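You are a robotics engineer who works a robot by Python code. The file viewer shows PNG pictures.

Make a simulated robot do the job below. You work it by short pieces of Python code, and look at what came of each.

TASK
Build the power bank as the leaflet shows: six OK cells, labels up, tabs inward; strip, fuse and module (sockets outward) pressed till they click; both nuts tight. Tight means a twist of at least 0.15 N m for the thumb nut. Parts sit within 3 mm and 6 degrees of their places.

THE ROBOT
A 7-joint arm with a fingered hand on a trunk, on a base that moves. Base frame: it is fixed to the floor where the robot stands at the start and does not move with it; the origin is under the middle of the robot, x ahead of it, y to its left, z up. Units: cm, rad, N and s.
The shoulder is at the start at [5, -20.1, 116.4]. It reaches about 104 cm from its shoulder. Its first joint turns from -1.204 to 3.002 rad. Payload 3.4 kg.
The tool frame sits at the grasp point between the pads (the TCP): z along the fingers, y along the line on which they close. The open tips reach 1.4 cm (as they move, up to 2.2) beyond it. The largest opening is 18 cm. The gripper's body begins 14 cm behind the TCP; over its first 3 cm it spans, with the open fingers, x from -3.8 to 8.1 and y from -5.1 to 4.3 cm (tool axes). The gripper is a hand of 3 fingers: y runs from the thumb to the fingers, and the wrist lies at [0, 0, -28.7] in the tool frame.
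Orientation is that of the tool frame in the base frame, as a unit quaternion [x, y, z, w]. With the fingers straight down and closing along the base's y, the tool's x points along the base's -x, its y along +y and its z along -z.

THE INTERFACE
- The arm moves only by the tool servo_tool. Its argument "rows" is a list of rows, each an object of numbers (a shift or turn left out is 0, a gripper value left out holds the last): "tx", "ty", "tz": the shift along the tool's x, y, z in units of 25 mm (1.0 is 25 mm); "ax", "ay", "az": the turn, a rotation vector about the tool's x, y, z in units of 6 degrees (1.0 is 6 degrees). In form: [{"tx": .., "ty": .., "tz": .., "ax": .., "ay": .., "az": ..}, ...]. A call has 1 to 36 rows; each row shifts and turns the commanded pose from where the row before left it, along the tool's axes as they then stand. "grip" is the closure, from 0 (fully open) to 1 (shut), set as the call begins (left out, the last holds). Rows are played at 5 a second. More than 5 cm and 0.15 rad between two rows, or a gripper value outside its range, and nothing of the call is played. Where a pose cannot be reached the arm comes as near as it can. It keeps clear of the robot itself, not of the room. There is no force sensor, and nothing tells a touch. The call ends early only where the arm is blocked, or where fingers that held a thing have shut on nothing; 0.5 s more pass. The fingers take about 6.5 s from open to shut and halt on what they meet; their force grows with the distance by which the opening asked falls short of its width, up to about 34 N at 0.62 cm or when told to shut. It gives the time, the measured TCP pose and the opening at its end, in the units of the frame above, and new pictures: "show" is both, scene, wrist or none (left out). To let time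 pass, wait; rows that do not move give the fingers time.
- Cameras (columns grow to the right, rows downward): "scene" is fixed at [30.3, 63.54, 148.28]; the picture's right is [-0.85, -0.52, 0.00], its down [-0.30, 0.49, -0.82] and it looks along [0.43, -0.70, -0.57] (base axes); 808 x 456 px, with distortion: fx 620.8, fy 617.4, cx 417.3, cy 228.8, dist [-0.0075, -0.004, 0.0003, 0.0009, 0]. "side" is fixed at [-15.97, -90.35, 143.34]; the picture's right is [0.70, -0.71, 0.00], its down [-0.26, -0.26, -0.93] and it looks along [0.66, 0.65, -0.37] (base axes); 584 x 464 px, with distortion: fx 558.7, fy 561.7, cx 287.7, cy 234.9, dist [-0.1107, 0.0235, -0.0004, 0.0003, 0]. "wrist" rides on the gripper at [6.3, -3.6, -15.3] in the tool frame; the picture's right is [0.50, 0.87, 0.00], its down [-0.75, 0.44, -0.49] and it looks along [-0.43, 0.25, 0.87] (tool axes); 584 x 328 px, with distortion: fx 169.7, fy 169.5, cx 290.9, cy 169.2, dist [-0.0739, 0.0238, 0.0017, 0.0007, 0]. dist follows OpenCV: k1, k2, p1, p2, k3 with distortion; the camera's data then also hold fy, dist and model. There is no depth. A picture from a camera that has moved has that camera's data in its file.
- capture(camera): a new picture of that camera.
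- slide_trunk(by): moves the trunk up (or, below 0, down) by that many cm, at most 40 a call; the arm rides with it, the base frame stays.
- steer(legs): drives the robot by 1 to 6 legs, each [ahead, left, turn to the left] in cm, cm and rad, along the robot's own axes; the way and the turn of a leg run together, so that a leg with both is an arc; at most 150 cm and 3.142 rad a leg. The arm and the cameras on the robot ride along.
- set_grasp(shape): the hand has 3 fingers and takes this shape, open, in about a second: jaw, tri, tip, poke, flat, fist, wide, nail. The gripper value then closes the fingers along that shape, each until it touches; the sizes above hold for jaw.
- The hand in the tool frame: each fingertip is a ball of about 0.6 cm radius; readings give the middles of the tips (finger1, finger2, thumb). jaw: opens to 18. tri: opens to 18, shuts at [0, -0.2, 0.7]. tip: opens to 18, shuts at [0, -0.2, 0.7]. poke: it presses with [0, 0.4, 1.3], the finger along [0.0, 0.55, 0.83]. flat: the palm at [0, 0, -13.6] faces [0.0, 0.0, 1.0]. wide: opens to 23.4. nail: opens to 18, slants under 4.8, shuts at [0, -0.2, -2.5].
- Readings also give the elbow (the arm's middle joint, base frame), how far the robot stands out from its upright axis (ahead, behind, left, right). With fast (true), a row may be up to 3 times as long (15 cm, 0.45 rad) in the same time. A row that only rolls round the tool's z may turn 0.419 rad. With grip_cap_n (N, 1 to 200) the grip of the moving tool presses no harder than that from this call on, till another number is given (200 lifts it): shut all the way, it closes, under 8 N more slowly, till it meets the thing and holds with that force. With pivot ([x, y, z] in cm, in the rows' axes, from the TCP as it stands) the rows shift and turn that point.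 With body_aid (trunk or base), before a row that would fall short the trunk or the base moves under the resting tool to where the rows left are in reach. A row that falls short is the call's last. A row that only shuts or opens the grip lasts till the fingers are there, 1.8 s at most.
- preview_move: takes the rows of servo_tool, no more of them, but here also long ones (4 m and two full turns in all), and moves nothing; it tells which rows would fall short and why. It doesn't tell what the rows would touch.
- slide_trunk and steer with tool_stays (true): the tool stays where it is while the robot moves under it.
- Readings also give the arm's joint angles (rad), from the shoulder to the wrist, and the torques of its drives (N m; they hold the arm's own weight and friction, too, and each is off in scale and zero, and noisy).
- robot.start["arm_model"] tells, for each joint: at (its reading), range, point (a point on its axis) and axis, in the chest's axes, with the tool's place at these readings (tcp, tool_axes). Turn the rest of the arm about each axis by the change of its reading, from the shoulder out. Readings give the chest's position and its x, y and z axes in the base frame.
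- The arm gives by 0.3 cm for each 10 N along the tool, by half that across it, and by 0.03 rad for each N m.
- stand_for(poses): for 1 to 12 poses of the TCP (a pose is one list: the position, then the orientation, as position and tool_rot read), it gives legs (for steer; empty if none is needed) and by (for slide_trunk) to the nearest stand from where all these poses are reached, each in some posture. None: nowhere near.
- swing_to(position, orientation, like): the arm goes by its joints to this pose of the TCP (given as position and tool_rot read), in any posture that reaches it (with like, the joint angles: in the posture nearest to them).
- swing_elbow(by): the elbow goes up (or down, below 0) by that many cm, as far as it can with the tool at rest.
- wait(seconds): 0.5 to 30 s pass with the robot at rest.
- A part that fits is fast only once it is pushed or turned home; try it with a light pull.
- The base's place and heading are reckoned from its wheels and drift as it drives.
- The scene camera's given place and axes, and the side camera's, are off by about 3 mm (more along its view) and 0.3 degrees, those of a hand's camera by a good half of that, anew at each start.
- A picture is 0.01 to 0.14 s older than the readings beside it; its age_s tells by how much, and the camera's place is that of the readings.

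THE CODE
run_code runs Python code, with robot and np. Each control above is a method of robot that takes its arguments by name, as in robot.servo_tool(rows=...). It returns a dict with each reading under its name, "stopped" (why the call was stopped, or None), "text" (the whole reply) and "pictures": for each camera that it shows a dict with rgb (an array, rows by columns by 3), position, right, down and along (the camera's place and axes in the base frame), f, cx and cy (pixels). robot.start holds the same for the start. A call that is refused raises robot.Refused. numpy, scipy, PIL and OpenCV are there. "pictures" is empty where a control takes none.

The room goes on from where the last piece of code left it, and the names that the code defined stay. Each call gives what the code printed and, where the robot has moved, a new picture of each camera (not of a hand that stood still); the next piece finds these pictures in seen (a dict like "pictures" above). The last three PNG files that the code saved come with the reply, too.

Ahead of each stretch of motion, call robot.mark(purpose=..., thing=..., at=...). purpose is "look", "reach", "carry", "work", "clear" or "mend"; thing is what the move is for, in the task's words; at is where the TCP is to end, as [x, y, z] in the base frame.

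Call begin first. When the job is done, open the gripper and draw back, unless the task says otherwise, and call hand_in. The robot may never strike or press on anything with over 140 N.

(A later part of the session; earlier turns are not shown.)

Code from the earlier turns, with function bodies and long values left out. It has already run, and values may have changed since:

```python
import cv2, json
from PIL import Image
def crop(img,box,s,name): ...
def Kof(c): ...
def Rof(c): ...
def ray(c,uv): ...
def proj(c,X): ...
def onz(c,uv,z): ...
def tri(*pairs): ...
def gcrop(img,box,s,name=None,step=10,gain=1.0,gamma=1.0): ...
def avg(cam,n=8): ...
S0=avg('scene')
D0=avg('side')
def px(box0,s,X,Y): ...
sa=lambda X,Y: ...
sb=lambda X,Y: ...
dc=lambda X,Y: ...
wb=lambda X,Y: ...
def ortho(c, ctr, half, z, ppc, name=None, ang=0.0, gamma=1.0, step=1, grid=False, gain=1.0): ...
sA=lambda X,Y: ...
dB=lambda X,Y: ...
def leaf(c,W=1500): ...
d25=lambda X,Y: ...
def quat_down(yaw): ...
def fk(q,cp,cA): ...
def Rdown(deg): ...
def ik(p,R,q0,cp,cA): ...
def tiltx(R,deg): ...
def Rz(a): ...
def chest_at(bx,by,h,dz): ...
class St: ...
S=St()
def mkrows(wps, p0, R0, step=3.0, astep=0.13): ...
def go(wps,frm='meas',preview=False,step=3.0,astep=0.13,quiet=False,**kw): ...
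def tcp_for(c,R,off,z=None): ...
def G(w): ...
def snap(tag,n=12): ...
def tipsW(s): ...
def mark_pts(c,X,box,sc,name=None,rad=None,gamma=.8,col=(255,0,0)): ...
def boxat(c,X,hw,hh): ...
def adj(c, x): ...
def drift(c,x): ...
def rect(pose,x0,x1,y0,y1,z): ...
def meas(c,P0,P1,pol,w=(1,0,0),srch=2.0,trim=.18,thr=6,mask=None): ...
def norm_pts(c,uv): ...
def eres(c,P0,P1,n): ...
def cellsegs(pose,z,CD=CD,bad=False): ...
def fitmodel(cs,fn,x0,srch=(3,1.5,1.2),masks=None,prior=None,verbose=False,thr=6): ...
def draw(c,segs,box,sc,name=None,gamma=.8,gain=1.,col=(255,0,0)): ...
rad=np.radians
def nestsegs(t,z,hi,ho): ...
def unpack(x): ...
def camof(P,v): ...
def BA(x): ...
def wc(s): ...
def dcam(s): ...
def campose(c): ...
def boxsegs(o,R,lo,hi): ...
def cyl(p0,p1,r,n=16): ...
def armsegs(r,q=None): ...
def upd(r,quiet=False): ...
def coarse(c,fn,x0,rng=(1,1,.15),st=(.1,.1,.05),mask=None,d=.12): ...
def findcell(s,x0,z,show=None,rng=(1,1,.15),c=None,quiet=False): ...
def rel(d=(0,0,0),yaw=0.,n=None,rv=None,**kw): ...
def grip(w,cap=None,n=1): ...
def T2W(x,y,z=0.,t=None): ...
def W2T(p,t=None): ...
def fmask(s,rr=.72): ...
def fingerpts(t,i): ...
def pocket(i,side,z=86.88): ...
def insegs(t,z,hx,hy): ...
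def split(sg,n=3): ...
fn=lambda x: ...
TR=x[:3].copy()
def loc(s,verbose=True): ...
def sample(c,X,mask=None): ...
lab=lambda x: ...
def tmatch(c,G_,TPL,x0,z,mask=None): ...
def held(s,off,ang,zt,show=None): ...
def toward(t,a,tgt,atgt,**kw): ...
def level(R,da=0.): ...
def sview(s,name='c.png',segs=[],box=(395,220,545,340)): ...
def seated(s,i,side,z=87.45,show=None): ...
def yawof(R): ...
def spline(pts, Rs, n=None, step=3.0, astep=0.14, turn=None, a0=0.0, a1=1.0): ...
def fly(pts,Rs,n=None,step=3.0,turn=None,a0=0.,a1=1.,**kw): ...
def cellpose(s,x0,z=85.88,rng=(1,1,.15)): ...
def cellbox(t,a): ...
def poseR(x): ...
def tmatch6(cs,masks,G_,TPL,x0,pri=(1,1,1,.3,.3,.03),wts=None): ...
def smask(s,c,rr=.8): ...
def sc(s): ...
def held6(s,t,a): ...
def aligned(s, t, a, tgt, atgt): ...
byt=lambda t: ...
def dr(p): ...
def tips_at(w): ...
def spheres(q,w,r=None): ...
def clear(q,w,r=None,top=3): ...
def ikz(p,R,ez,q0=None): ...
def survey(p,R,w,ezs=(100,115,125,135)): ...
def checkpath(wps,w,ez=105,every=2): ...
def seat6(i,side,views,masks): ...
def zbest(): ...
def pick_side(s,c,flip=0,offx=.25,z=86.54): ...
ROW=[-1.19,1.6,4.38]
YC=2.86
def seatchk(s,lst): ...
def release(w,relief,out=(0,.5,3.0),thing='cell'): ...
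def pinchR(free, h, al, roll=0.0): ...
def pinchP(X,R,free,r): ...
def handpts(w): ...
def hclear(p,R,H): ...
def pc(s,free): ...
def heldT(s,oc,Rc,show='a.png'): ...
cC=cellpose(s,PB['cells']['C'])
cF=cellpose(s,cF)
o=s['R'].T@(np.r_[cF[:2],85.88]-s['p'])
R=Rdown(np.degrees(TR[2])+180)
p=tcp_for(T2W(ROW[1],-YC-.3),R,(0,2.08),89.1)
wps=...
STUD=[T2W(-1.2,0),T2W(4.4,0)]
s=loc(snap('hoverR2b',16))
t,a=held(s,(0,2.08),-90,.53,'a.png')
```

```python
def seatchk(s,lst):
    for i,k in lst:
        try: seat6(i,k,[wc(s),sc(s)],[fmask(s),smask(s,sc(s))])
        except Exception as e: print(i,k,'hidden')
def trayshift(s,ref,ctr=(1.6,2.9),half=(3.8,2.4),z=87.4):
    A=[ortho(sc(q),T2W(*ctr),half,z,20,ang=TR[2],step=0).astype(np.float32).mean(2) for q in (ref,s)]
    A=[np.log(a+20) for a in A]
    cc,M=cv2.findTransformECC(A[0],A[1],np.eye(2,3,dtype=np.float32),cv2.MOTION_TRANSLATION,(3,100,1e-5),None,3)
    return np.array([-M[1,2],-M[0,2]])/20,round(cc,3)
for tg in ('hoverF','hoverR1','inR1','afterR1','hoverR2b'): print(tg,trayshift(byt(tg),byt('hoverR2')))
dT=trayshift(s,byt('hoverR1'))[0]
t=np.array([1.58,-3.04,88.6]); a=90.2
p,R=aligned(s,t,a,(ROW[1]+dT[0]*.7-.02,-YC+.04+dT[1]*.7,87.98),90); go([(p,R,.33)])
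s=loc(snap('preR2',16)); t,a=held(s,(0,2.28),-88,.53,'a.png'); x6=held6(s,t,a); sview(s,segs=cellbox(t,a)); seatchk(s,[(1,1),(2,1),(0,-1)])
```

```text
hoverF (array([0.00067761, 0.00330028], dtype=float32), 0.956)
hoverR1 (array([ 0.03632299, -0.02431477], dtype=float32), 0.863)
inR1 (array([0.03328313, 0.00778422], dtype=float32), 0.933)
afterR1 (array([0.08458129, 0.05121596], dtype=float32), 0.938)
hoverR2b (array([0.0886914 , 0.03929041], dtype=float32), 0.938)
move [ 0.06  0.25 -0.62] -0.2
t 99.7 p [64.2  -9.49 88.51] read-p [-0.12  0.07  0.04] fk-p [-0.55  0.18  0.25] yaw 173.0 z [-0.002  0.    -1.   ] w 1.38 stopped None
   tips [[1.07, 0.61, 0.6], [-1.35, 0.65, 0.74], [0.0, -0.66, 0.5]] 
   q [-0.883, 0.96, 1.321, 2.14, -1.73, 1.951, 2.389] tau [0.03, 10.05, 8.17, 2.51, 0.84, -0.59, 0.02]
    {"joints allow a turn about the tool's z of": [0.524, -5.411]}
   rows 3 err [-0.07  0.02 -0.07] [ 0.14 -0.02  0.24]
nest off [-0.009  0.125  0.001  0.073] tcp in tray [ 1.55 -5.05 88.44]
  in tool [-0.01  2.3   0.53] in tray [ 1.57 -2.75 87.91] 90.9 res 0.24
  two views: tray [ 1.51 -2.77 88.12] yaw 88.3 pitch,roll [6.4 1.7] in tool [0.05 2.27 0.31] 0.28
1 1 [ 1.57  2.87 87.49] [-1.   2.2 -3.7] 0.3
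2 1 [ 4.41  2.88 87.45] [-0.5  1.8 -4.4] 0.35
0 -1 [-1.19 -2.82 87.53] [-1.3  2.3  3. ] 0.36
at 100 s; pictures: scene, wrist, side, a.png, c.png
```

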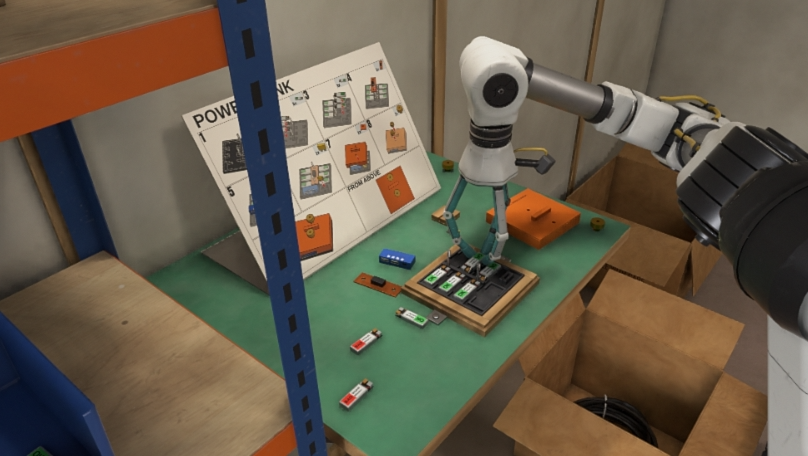

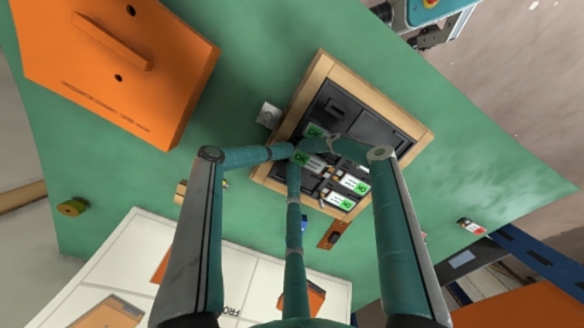

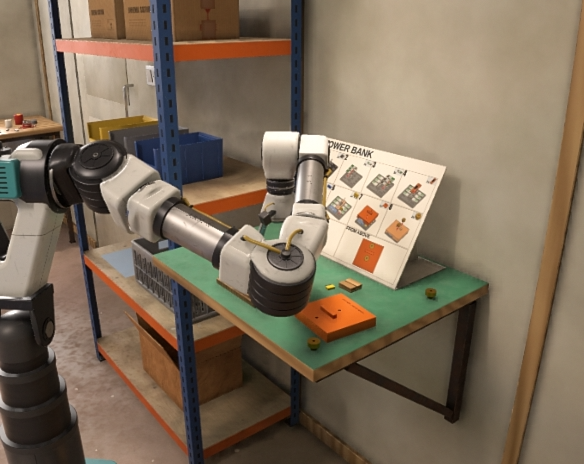

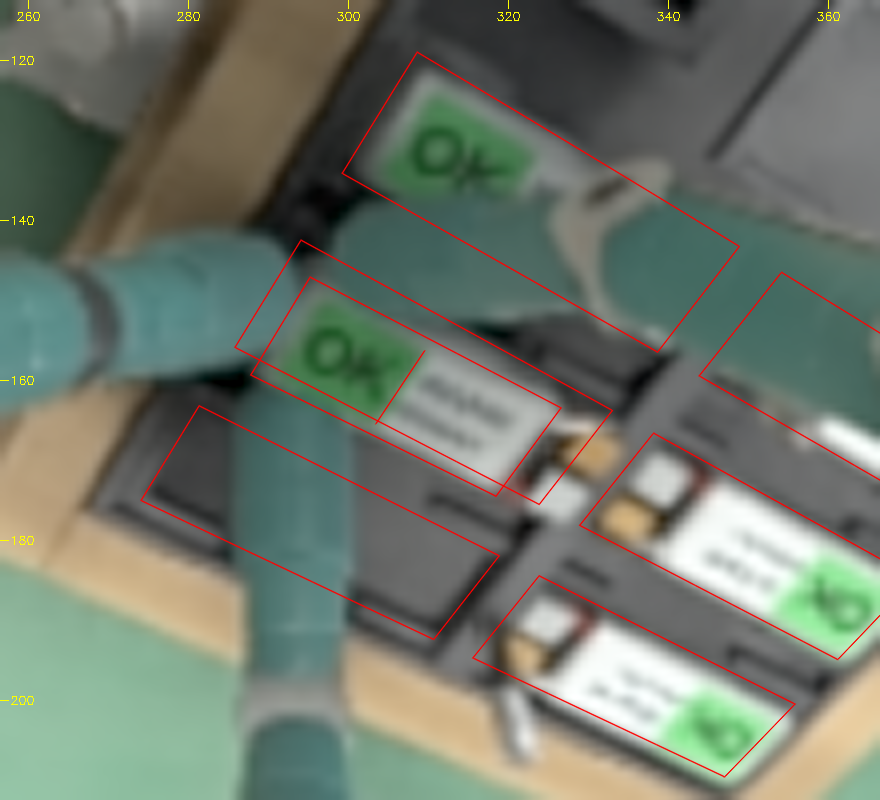

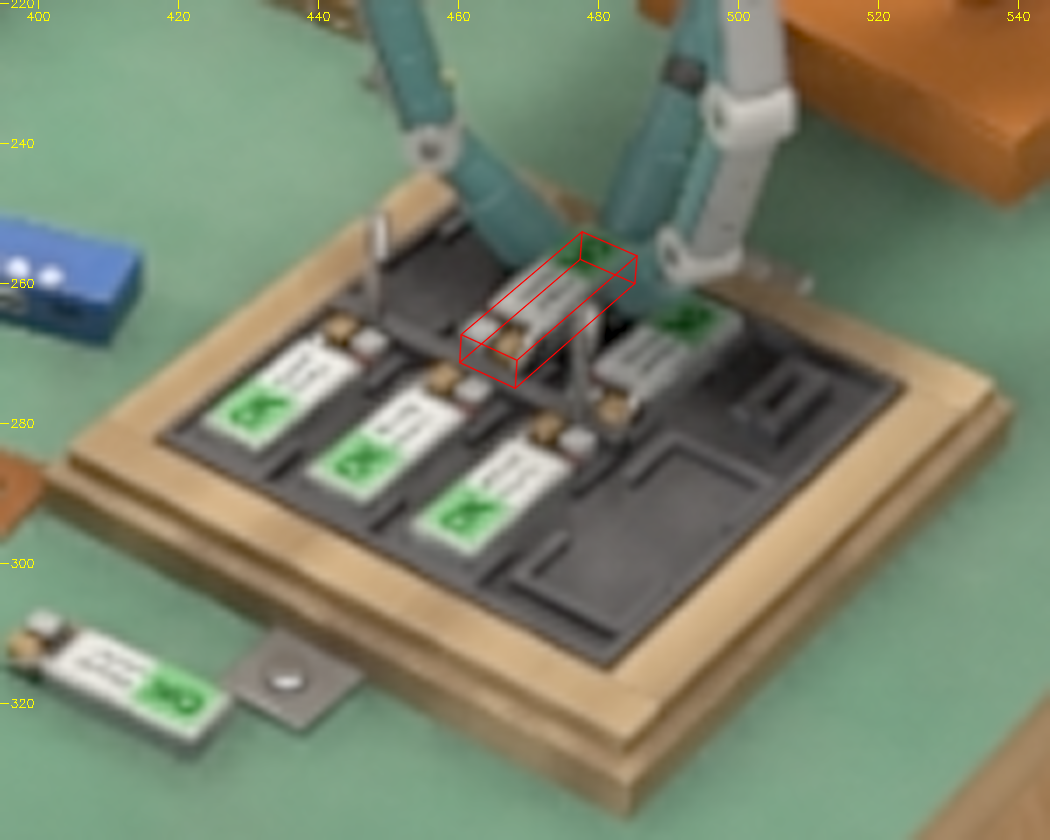

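```python
rel(Rz(TR[2])@np.array([.07,-.09,-.04]),yaw=.5)
s=loc(snap('inR2',16)); t,a=held(s,(0,2.28),-88,.45,'a.png'); x6=held6(s,t,a); sview(s); print(trayshift(s,byt('hoverR2')))
```

```text
t 100.2 p [64.15 -9.47 88.39] read-p [ 0.26 -0.07  0.03] fk-p [-0.4   0.09  0.34] yaw 172.9 z [-0.002 -0.002 -1.   ] w 1.37 stopped None
   tips [[1.07, 0.61, 0.6], [-1.35, 0.65, 0.74], [0.0, -0.66, 0.5]] 
   q [-0.883, 0.96, 1.321, 2.136, -1.731, 1.95, 2.386] tau [0.47, 10.85, 8.21, 1.99, 0.64, -0.34, -0.05]
    {"joints allow a turn about the tool's z of": [0.524, -5.236]}
   rows 1 err [-0.11  0.12 -0.08] [-0.1   0.01 -0.51]
nest off [-0.14   0.188  0.    -0.011] tcp in tray [ 1.64 -5.08 88.4 ]
  in tool [0.05 2.28 0.45] in tray [ 1.6  -2.79 87.95] 91.6 res 0.24
  two views: tray [ 1.56 -2.78 88.1 ] yaw 88.6 pitch,roll [7.1 1.9] in tool [0.08 2.3  0.3 ] 0.29
(array([0.08725024, 0.03978995], dtype=float32), 0.938)
at 100 s; pictures: scene, wrist, side, a.png, c.png
```

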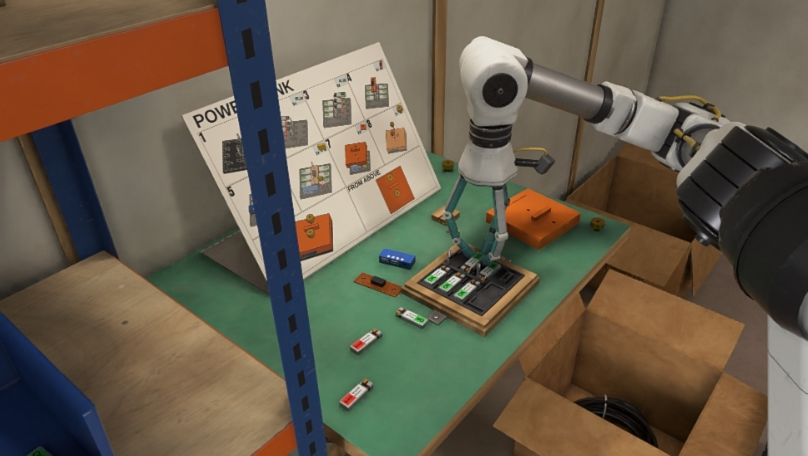

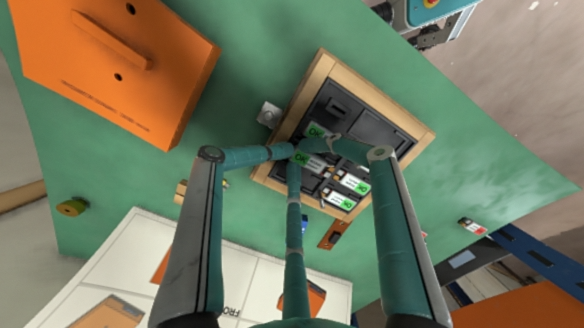

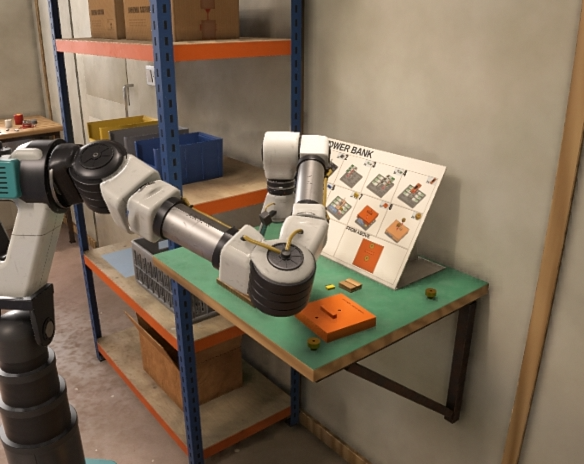

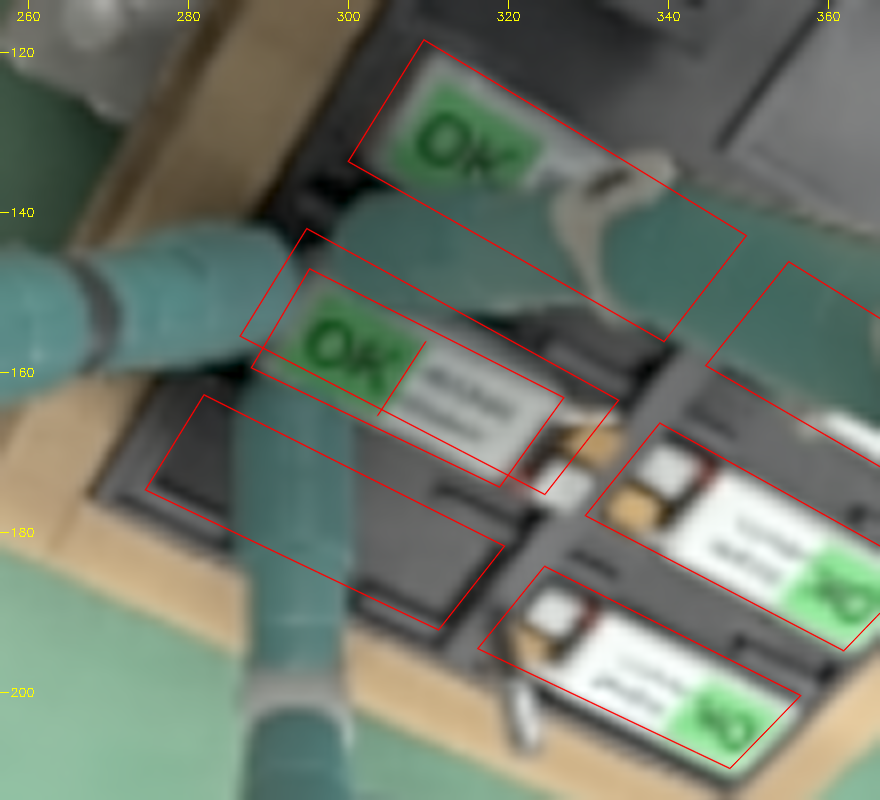

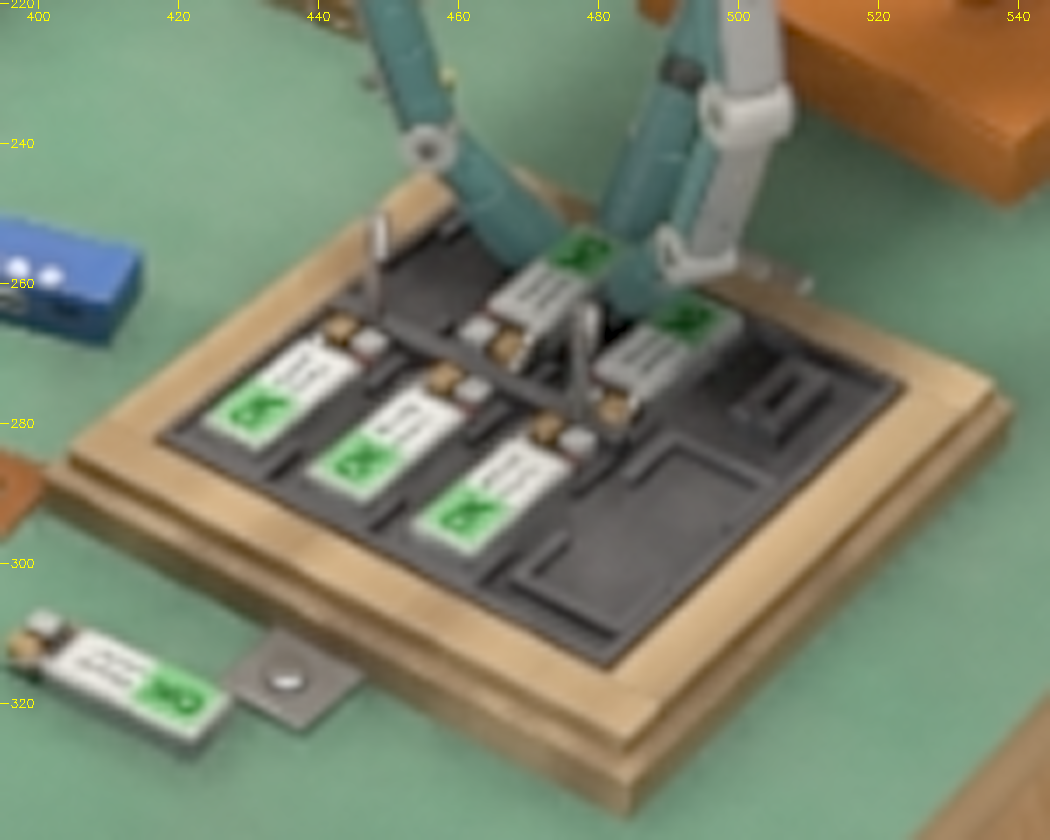

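```python
robot.mark(purpose='clear',thing='fifth OK cell',at=[float(v) for v in S.p+[0,-.5,3]])
p=S.p.copy()+[0,-.04,.02]
go([(p,None),(p,None),(p,None),(p+[0,0,.05],None),(p+[0,0,.3],None),(p+[0,0,1.2],None),(p+[0,-.2,3.0],None)],grip=G(2.1))
s=loc(snap('afterR2',16)); seatchk(s,[(1,1),(0,-1),(1,-1)])
ortho(wc(s),TR,6.5,87.4,60,'a.png',ang=TR[2],gamma=.7,gain=1.3,grid=True)
sview(s)
```

```text
t 102.7 p [64.31 -9.82 91.52] read-p [0.03 0.07 0.01] fk-p [-0.5   0.27  0.2 ] yaw 173.0 z [-0.002  0.    -1.   ] w 2.23 stopped None
   tips [[1.4, 0.79, 0.67], [-1.48, 0.96, 0.74], [0.02, -1.6, 0.75]] 
   q [-0.867, 0.99, 1.388, 2.126, -1.686, 2.019, 2.398] tau [0.86, 11.07, 8.48, 1.35, 0.65, -0.01, 0.02]
    {"joints allow a turn about the tool's z of": [0.524, -5.411]}
   rows 7 err [ 0.16 -0.11  0.11] [0.12 0.01 0.05]
nest off [-0.034  0.06   0.002  0.115] tcp in tray [ 1.7 -5.3 91.4]
1 1 [ 1.59  2.88 87.49] [-1.   1.7 -3.7] 0.29
0 -1 [-1.21 -2.8  87.53] [-0.6  2.1  2. ] 0.29
1 -1 [ 1.63 -2.84 87.54] [-0.2  2.9  4.1] 0.25
at 103 s; pictures: scene, wrist, side, a.png, c.png
```

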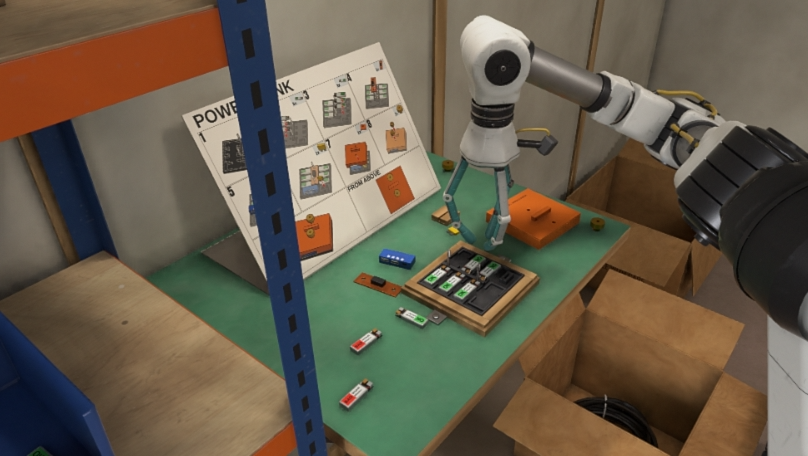

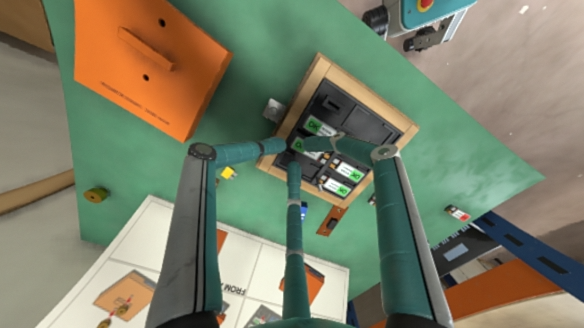

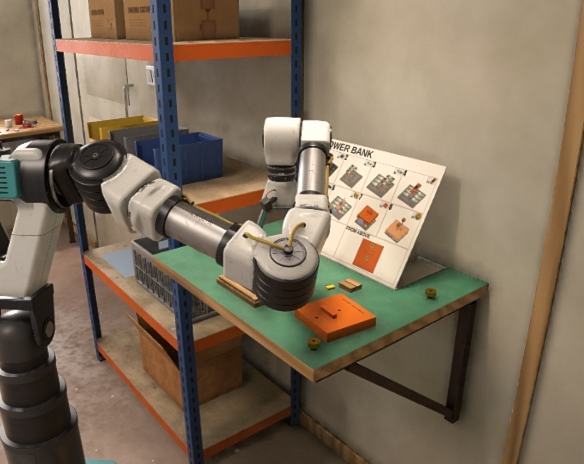

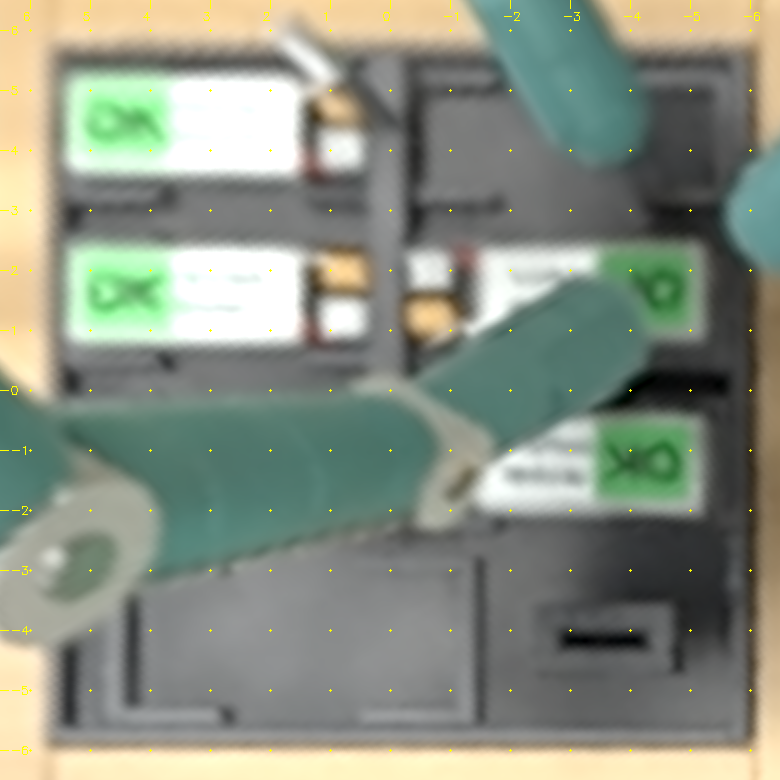

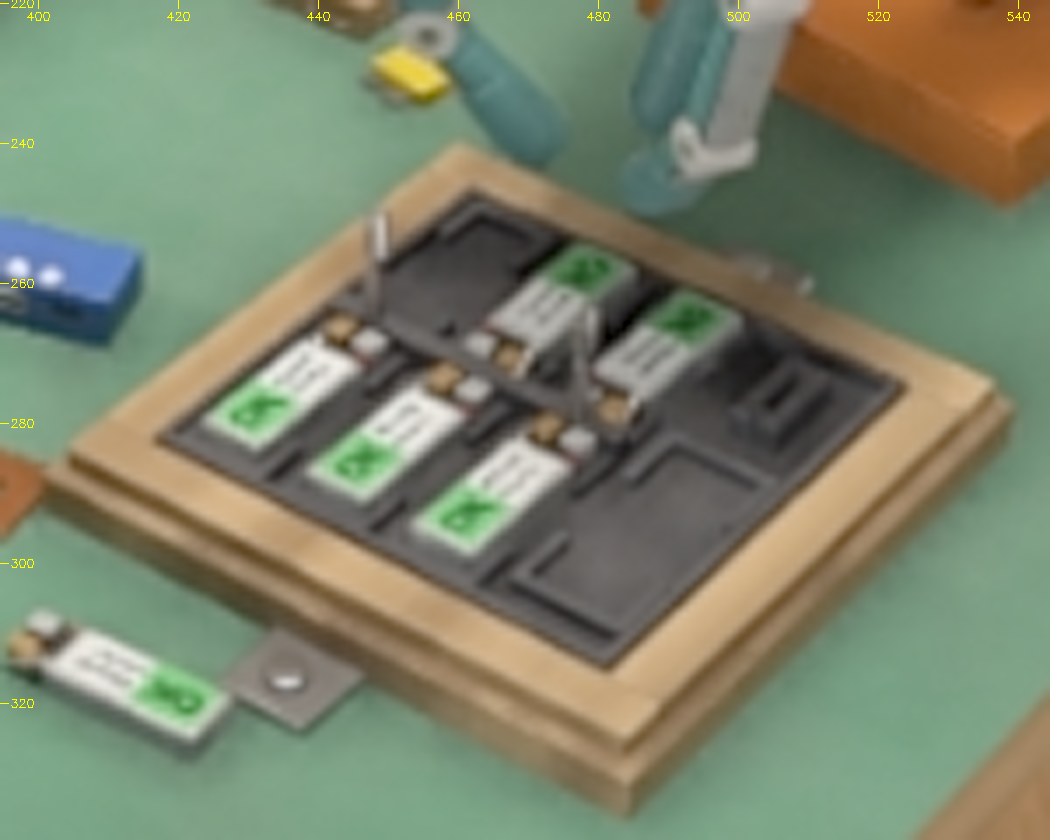

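```python
R=Rdown(np.degrees(cC[2])+180); p=tcp_for(cC,R,(-.2,-.46),87.8)
wps=spline([S.p+[0,0,2.5],[66,1,94],p+[0,.3,2.5],p],R,a0=.25,a1=.9)
pv=robot.preview_move(rows=mkrows(wps+[(p-[0,0,1.3],R)],S.p,S.R,3,.149))['text']; print(pv); assert 'every row' in pv
robot.mark(purpose='reach',thing='sixth OK cell',at=[float(p[0]),float(p[1]),86.5])
go(wps,astep=.149,grip=G(3.6))
s=snap('hoverC'); cC=cellpose(s,cC)
s,cC=pick_side(s,cC,flip=180,offx=.2,z=86.52)
```

```text
every row is in reach
fingertips at the last pose, as now bent (base frame): [[65.6, 8.0, 85.7], [68.5, 7.9, 85.8], [66.8, 5.5, 85.8]]
t 104.9 p [66.92  7.09 87.82] read-p [-0.05  0.07  0.08] fk-p [-0.24  0.3   0.37] yaw 176.8 z [ 0.003 -0.006 -1.   ] w 3.74 stopped None
   tips [[2.07, 1.23, 0.72], [-2.12, 1.21, 0.65], [0.06, -2.43, 0.62]] 
   q [-0.817, 1.468, 0.976, 2.103, -1.607, 1.656, 2.801] tau [8.04, 10.62, 9.17, 1.32, 0.6, -0.16, -0.08]
    {"joints allow a turn about the tool's z of": [0.175, -5.76]}
   rows 9 err [-0.12  0.    0.02] [-0.32 -0.15  0.1 ]
cell [67.01  6.75] -3.3 in tool [-0.11 -0.33  1.94] res 0.27
t 105.8 p [66.89  7.18 86.45] read-p [0.04 0.1  0.06] fk-p [-0.36  0.29  0.29] yaw 176.7 z [-0.004  0.005 -1.   ] w 3.74 stopped None
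   tips [[2.07, 1.23, 0.72], [-2.12, 1.21, 0.65], [0.06, -2.43, 0.62]] 
   q [-0.829, 1.461, 0.948, 2.101, -1.62, 1.618, 2.794] tau [8.54, 10.17, 9.04, 1.5, 0.6, -0.08, 0.03]
    {"joints allow a turn about the tool's z of": [0.175, -5.76]}
   rows 3 err [ 0.06 -0.04 -0.03] [0.29 0.2  0.06]
cell [67.15  6.73] -3.6 in tool [-0.28 -0.44  0.57] res 0.28
at 106 s; pictures: scene, wrist, side
```

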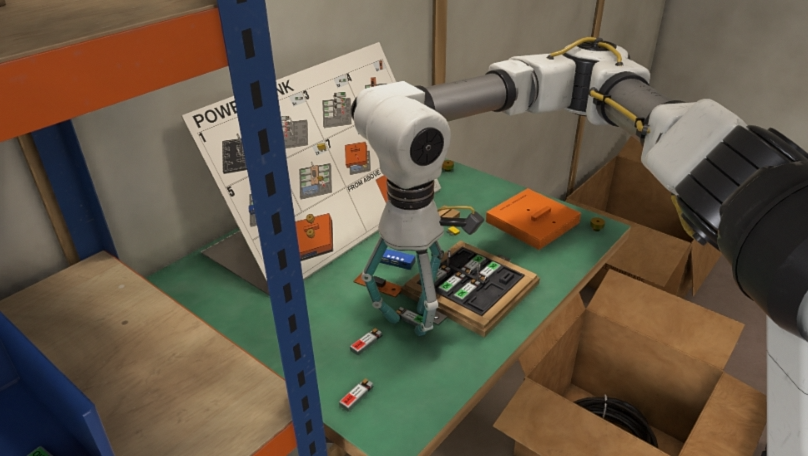

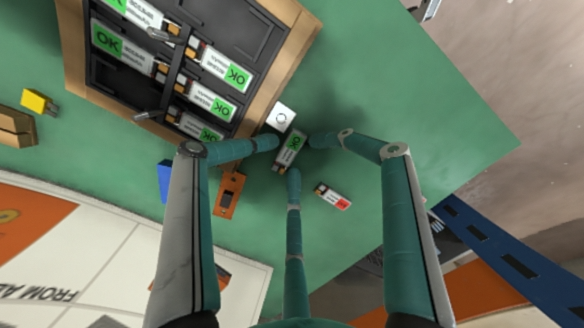

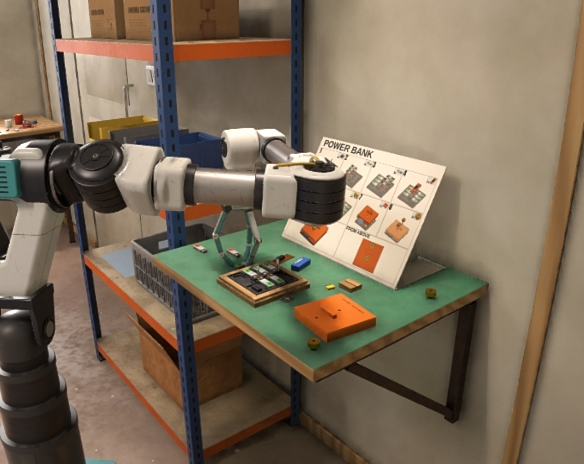

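```python
grip(0,8)
s=snap('gripC'); cC=cellpose(s,cC); zt=zbest()-85.88-.05
o=s['R'].T@(np.r_[cC[:2],85.88]-s['p']); print(zt)
assert 1.5<S.r['grip_width']<2.3
R=Rdown(np.degrees(TR[2])+270); p=tcp_for(T2W(ROW[2],-YC-.6),R,(o[0],o[1]),89.2)
robot.mark(purpose='carry',thing='sixth OK cell',at=[float(v) for v in tcp_for(T2W(ROW[2],-YC),R,(o[0],o[1]),88.3)])
wps=spline([S.p+[0,.3,6.5],[69,-3,93.6],p+[0,-2.2,4.5],p],R,a0=.2,a1=.85); assert checkpath(wps,2.6,every=3)>1.5
print([W2T(w[0]).round(1).tolist() for w in wps])
go(wps,astep=.149)
s=loc(snap('hoverR3',16)); t,a=held(s,o,180,zt,'a.png'); held6(s,t,a); sview(s,segs=cellbox(t,a)); seatchk(s,[(0,-1),(1,-1),(2,1)])
```

```text
t 107.6 p [66.86  7.18 86.49] read-p [0.03 0.1  0.05] fk-p [-0.29  0.33  0.33] yaw 176.7 z [-0.003  0.006 -1.   ] w 2.08 stopped None
   tips [[0.8, 0.78, 0.47], [-0.66, 0.83, 0.48], [0.01, -1.71, 0.55]] 
   q [-0.827, 1.461, 0.948, 2.101, -1.62, 1.618, 2.794] tau [8.84, 10.96, 8.98, 0.97, 0.71, -0.1, 0.0]
    {"joints allow a turn about the tool's z of": [0.175, -5.76]}
cell [67.06  6.79] -3.3 in tool [-0.22 -0.38  0.61] res 0.28
0.5847147651753744
[(0, np.float64(0.0), (9.2, 'elbow', 'bench')), (3, np.float64(0.0), (9.5, 'elbow', 'bench')), (6, np.float64(0.0), (11.7, 'elbow', 'bench')), (9, np.float64(0.0), (12.0, 'elbow', 'bench')), (12, np.float64(0.0), (11.8, 'elbow', 'bench')), (15, np.float64(0.0), (9.2, 'elbow', 'bench')), (16, np.float64(0.0), (9.1, 'elbow', 'bench'))]
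[[2.2, 12.0, 87.4], [2.2, 11.9, 88.5], [2.3, 11.7, 89.7], [2.5, 11.1, 91.1], [2.9, 10.1, 92.3], [3.3, 8.7, 93.0], [3.9, 7.0, 93.3], [4.4, 5.2, 93.4], [4.8, 3.4, 93.5], [5.0, 1.6, 93.6], [5.1, -0.2, 93.6], [4.9, -2.0, 93.7], [4.6, -3.5, 93.4], [4.3, -4.4, 92.3], [4.1, -4.4, 91.0], [4.1, -4.0, 90.0], [4.0, -3.7, 89.2]]
t 111.5 p [66.66 -8.35 89.26] read-p [ 0.13 -0.04 -0.06] fk-p [-0.26  0.03  0.28] yaw 263.3 z [ 0.001  0.    -1.   ] w 2.07 stopped None
   tips [[0.68, 0.7, 0.41], [-0.66, 0.83, 0.48], [0.01, -1.71, 0.55]] 
   q [-0.881, 1.042, 1.3, 2.073, -1.719, 1.925, 0.829] tau [0.98, 10.66, 9.15, 2.14, 0.72, -0.17, 0.02]
    {"joints allow a turn about the tool's z of": [2.094, -3.84]}
   rows 17 err [-0.15  0.2   0.06] [ 0.02 -0.07  0.1 ]
nest off [-0.133  0.126 -0.002  0.119] tcp in tray [ 3.98 -3.61 89.14]
  in tool [-0.23 -0.36  0.58] in tray [ 4.35 -3.37 88.55] 91.5 res 0.3
  two views: tray [ 4.35 -3.4  88.58] yaw 91.2 pitch,roll [-1.3 -0.4] in tool [-0.21 -0.37  0.56] 0.44
0 -1 [-1.2  -2.84 87.53] [-1.1  3.9  1.1] 0.32
1 -1 [ 1.63 -2.8  87.55] [0.3 1.7 7.1] 0.49
2 1 [ 4.41  2.89 87.5 ] [-0.4  1.4 -2.5] 0.35
at 111 s; pictures: scene, wrist, side, a.png, c.png
```

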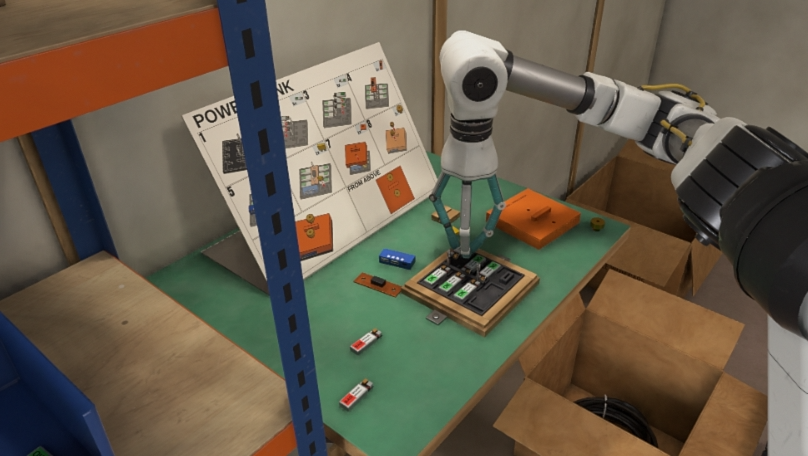

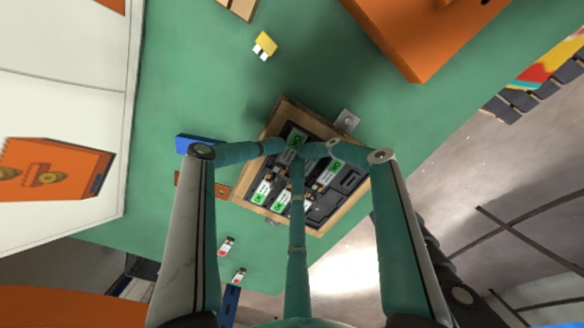

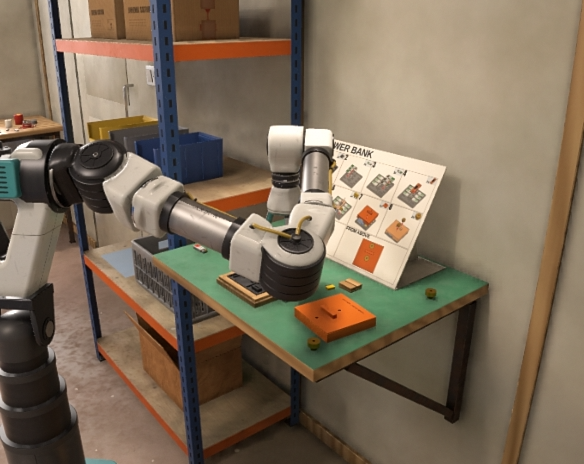

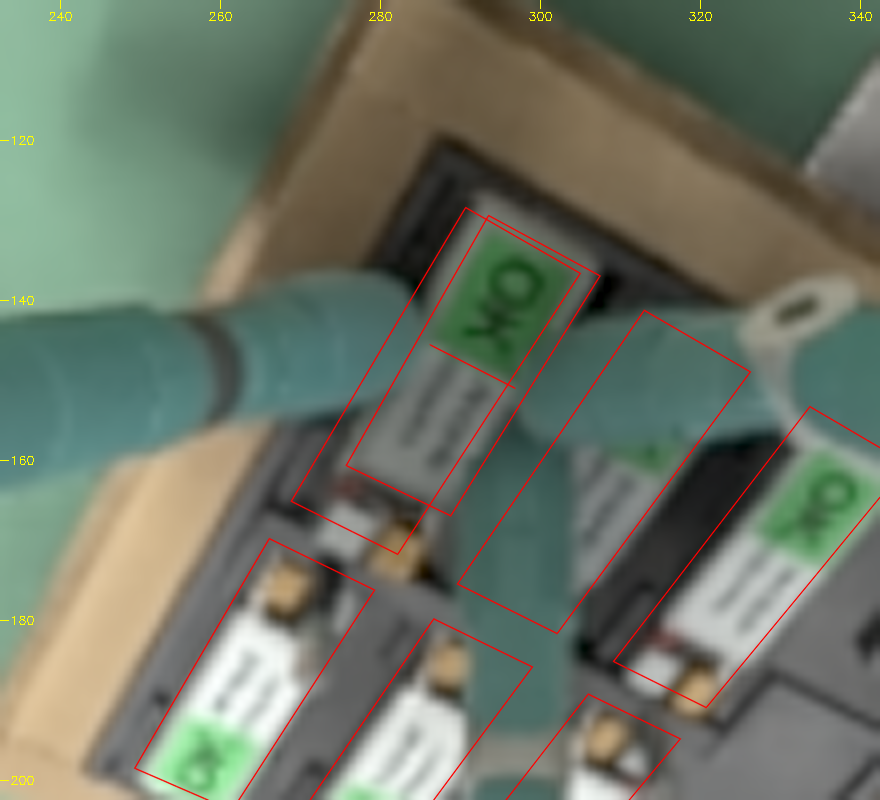

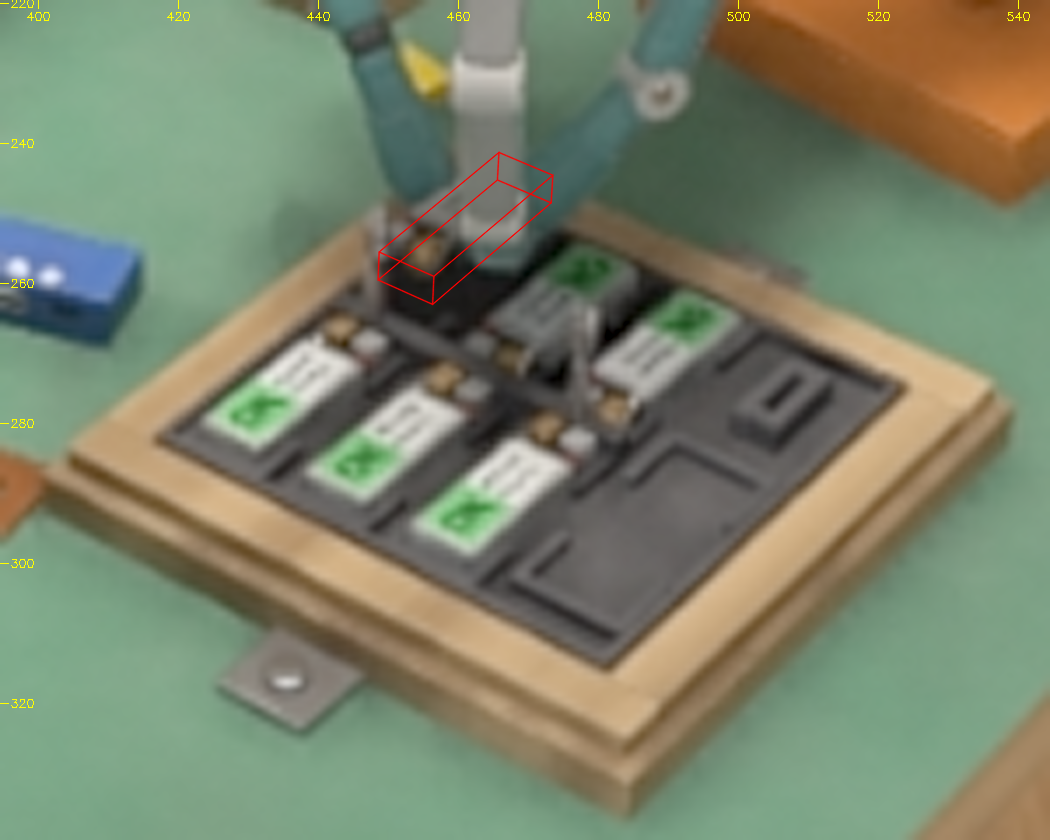

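```python
TG=(4.41,-2.84)
p,R=aligned(s,t,a,(*TG,88.08),90); go([(p,R,.4)])
s=loc(snap('preR3',16)); t,a=held(s,o,180,zt); held6(s,t,a)
assert abs(t[0]-TG[0])<.2 and abs(t[1]-TG[1])<.2
p,R=aligned(s,t,a,(*TG,87.6),90); go([(np.array([*p[:2],S.p[2]-.05]),R),(p,R,.2)])
s=loc(snap('inR3',16)); t,a=held(s,o,180,zt,'a.png'); held6(s,t,a); sview(s)
```

```text
move [ 0.12  0.53 -0.47] -1.5
t 112.2 p [66.96 -7.99 88.68] read-p [ 0.05 -0.02  0.13] fk-p [-0.34  0.12  0.36] yaw 261.9 z [ 0.001 -0.003 -1.   ] w 2.08 stopped None
   tips [[0.68, 0.7, 0.41], [-0.66, 0.83, 0.48], [0.01, -1.71, 0.55]] 
   q [-0.88, 1.052, 1.279, 2.07, -1.723, 1.909, 0.866] tau [2.0, 11.05, 8.63, 1.43, 0.57, -0.22, 0.03]
    {"joints allow a turn about the tool's z of": [2.094, -3.84]}
   rows 2 err [ 0.18 -0.17 -0.1 ] [-0.18  0.02  0.06]
nest off [-0.047  0.008 -0.002  0.002] tcp in tray [ 4.14 -3.1  88.68]
  in tool [-0.23 -0.37  0.58] in tray [ 4.52 -2.89 88.09] 89.4 res 0.31
  two views: tray [ 4.51 -2.89 88.08] yaw 89.5 pitch,roll [-0.4  0.1] in tool [-0.23 -0.36  0.6 ] 0.43
move [-0.1   0.06 -0.49] 0.6
t 113.1 p [66.97 -7.92 88.36] read-p [-0.15  0.11  0.02] fk-p [-0.5   0.14  0.39] yaw 262.3 z [ 0.01   0.002 -1.   ] w 2.12 stopped None
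   tips [[0.63, 0.69, 0.42], [-0.66, 0.83, 0.48], [-0.05, -1.54, 0.57]] 
   q [-0.88, 1.042, 1.274, 2.08, -1.73, 1.899, 0.857] tau [0.58, 9.49, 6.74, 2.21, 0.46, -0.2, -0.07]
    {"joints allow a turn about the tool's z of": [2.094, -3.84]}
   rows 4 err [0.11 0.02 0.17] [ 0.27 -0.52 -0.21]
nest off [ 0.107  0.003 -0.001 -0.03 ] tcp in tray [ 3.99 -3.05 88.39]
  in tool [-0.22 -0.37  0.58] in tray [ 4.37 -2.82 87.81] 89.2 res 0.29
  two views: tray [ 4.4  -2.9  87.98] yaw 89.3 pitch,roll [ 1.1 -1.9] in tool [-0.15 -0.4   0.41] 0.37
at 113 s; pictures: scene, wrist, side, a.png, c.png
```

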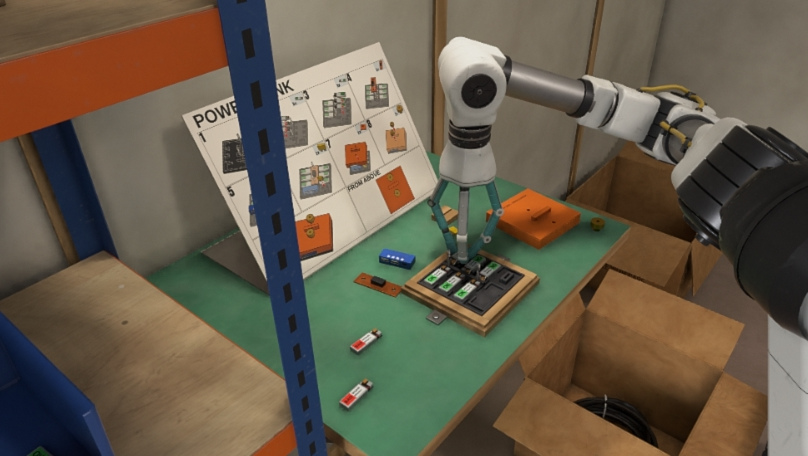

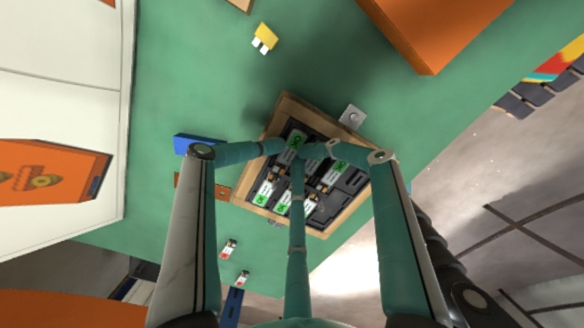

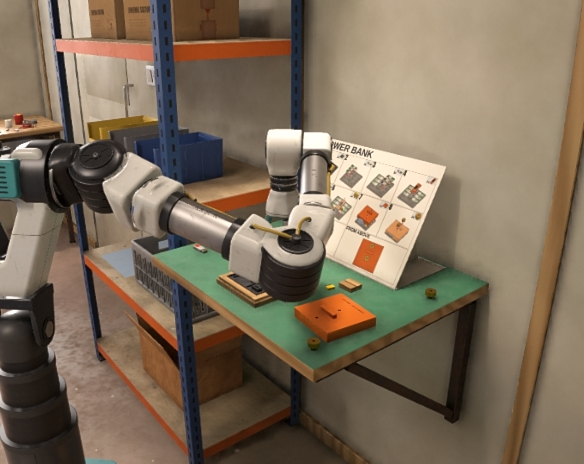

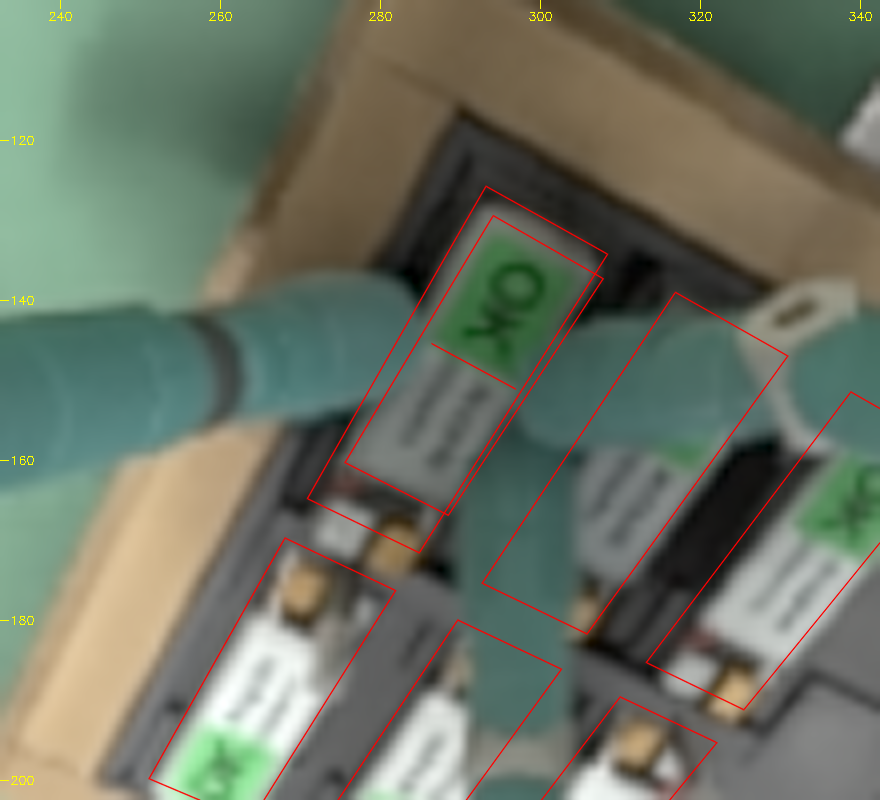

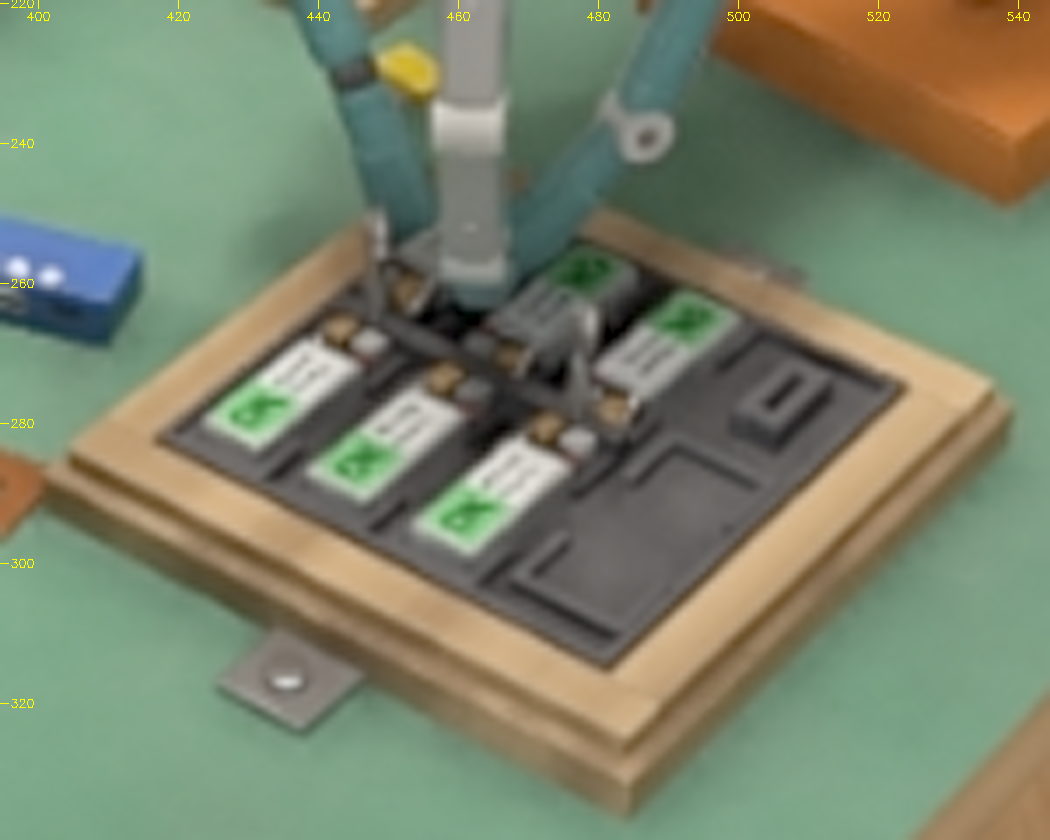

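```python
release(2.6,.12,out=(0,-.7,3.0),thing='sixth OK cell')
s=loc(snap('afterR3',16)); ALL=[(i,k) for k in (1,-1) for i in range(3)]; seatchk(s,ALL)
sview(s)
q1=byt('preL2'); q2=byt('hoverL1'); q3=byt('afterL2')
L=[ortho(wc(q),(76.0,2.8),(4.5,2.2),85.3,80,ang=rad(3),grid=True,step=.5) for q in (q3,q2,byt('hoverR1'))]+[ortho(sc(s),(76.0,2.8),(4.5,2.2),85.3,80,ang=rad(3),grid=True,step=.5)]
Image.fromarray(np.hstack(L)).save('a.png')
L=[ortho(c,(72.5,-16.0),(2,2),85.6,95,ang=rad(68),grid=True,step=.5) for c in (wc(byt('inR3')),wc(q1),sc(S0),dcam(D0))]
L2=[ortho(c,(76.3,-19.7),(4,4),86.2,47.5,ang=rad(-6.7),grid=True,step=1) for c in (wc(s),wc(q1),sc(S0),dcam(D0))]
Image.fromarray(np.vstack([np.hstack(L),np.hstack(L2)])).save('b.png')
```

```text
t 115.8 p [66.81 -8.65 91.29] read-p [ 0.13  0.   -0.01] fk-p [-0.27  0.15  0.36] yaw 262.3 z [ 0.006  0.004 -1.   ] w 2.74 stopped None
   tips [[1.57, 0.99, 0.7], [-1.59, 1.02, 0.73], [0.0, -1.95, 0.59]] 
   q [-0.862, 1.054, 1.346, 2.066, -1.695, 1.974, 0.846] tau [1.75, 11.53, 8.58, 1.36, 0.66, -0.04, -0.01]
    {"joints allow a turn about the tool's z of": [2.094, -3.84]}
   rows 7 err [-0.16 -0.03 -0.06] [0.14 0.28 0.06]
nest off [-0.059  0.007 -0.001  0.032] tcp in tray [ 4.08 -3.78 91.26]
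0 1 [-1.19  2.9  87.51] [-0.3  1.9 -3.4] 0.27
1 1 [ 1.59  2.87 87.51] [-0.   1.4 -1.7] 0.3
2 1 [ 4.41  2.9  87.51] [-1.   1.6 -3.5] 0.35
0 -1 [-1.2  -2.84 87.54] [-1.   2.8  1.8] 0.29
1 -1 [ 1.62 -2.81 87.56] [0.5 0.9 3.4] 0.35
2 -1 [ 4.4  -2.86 87.54] [-1.2  3.4  1.5] 0.3
at 116 s; pictures: scene, wrist, side, c.png, a.png, b.png
```

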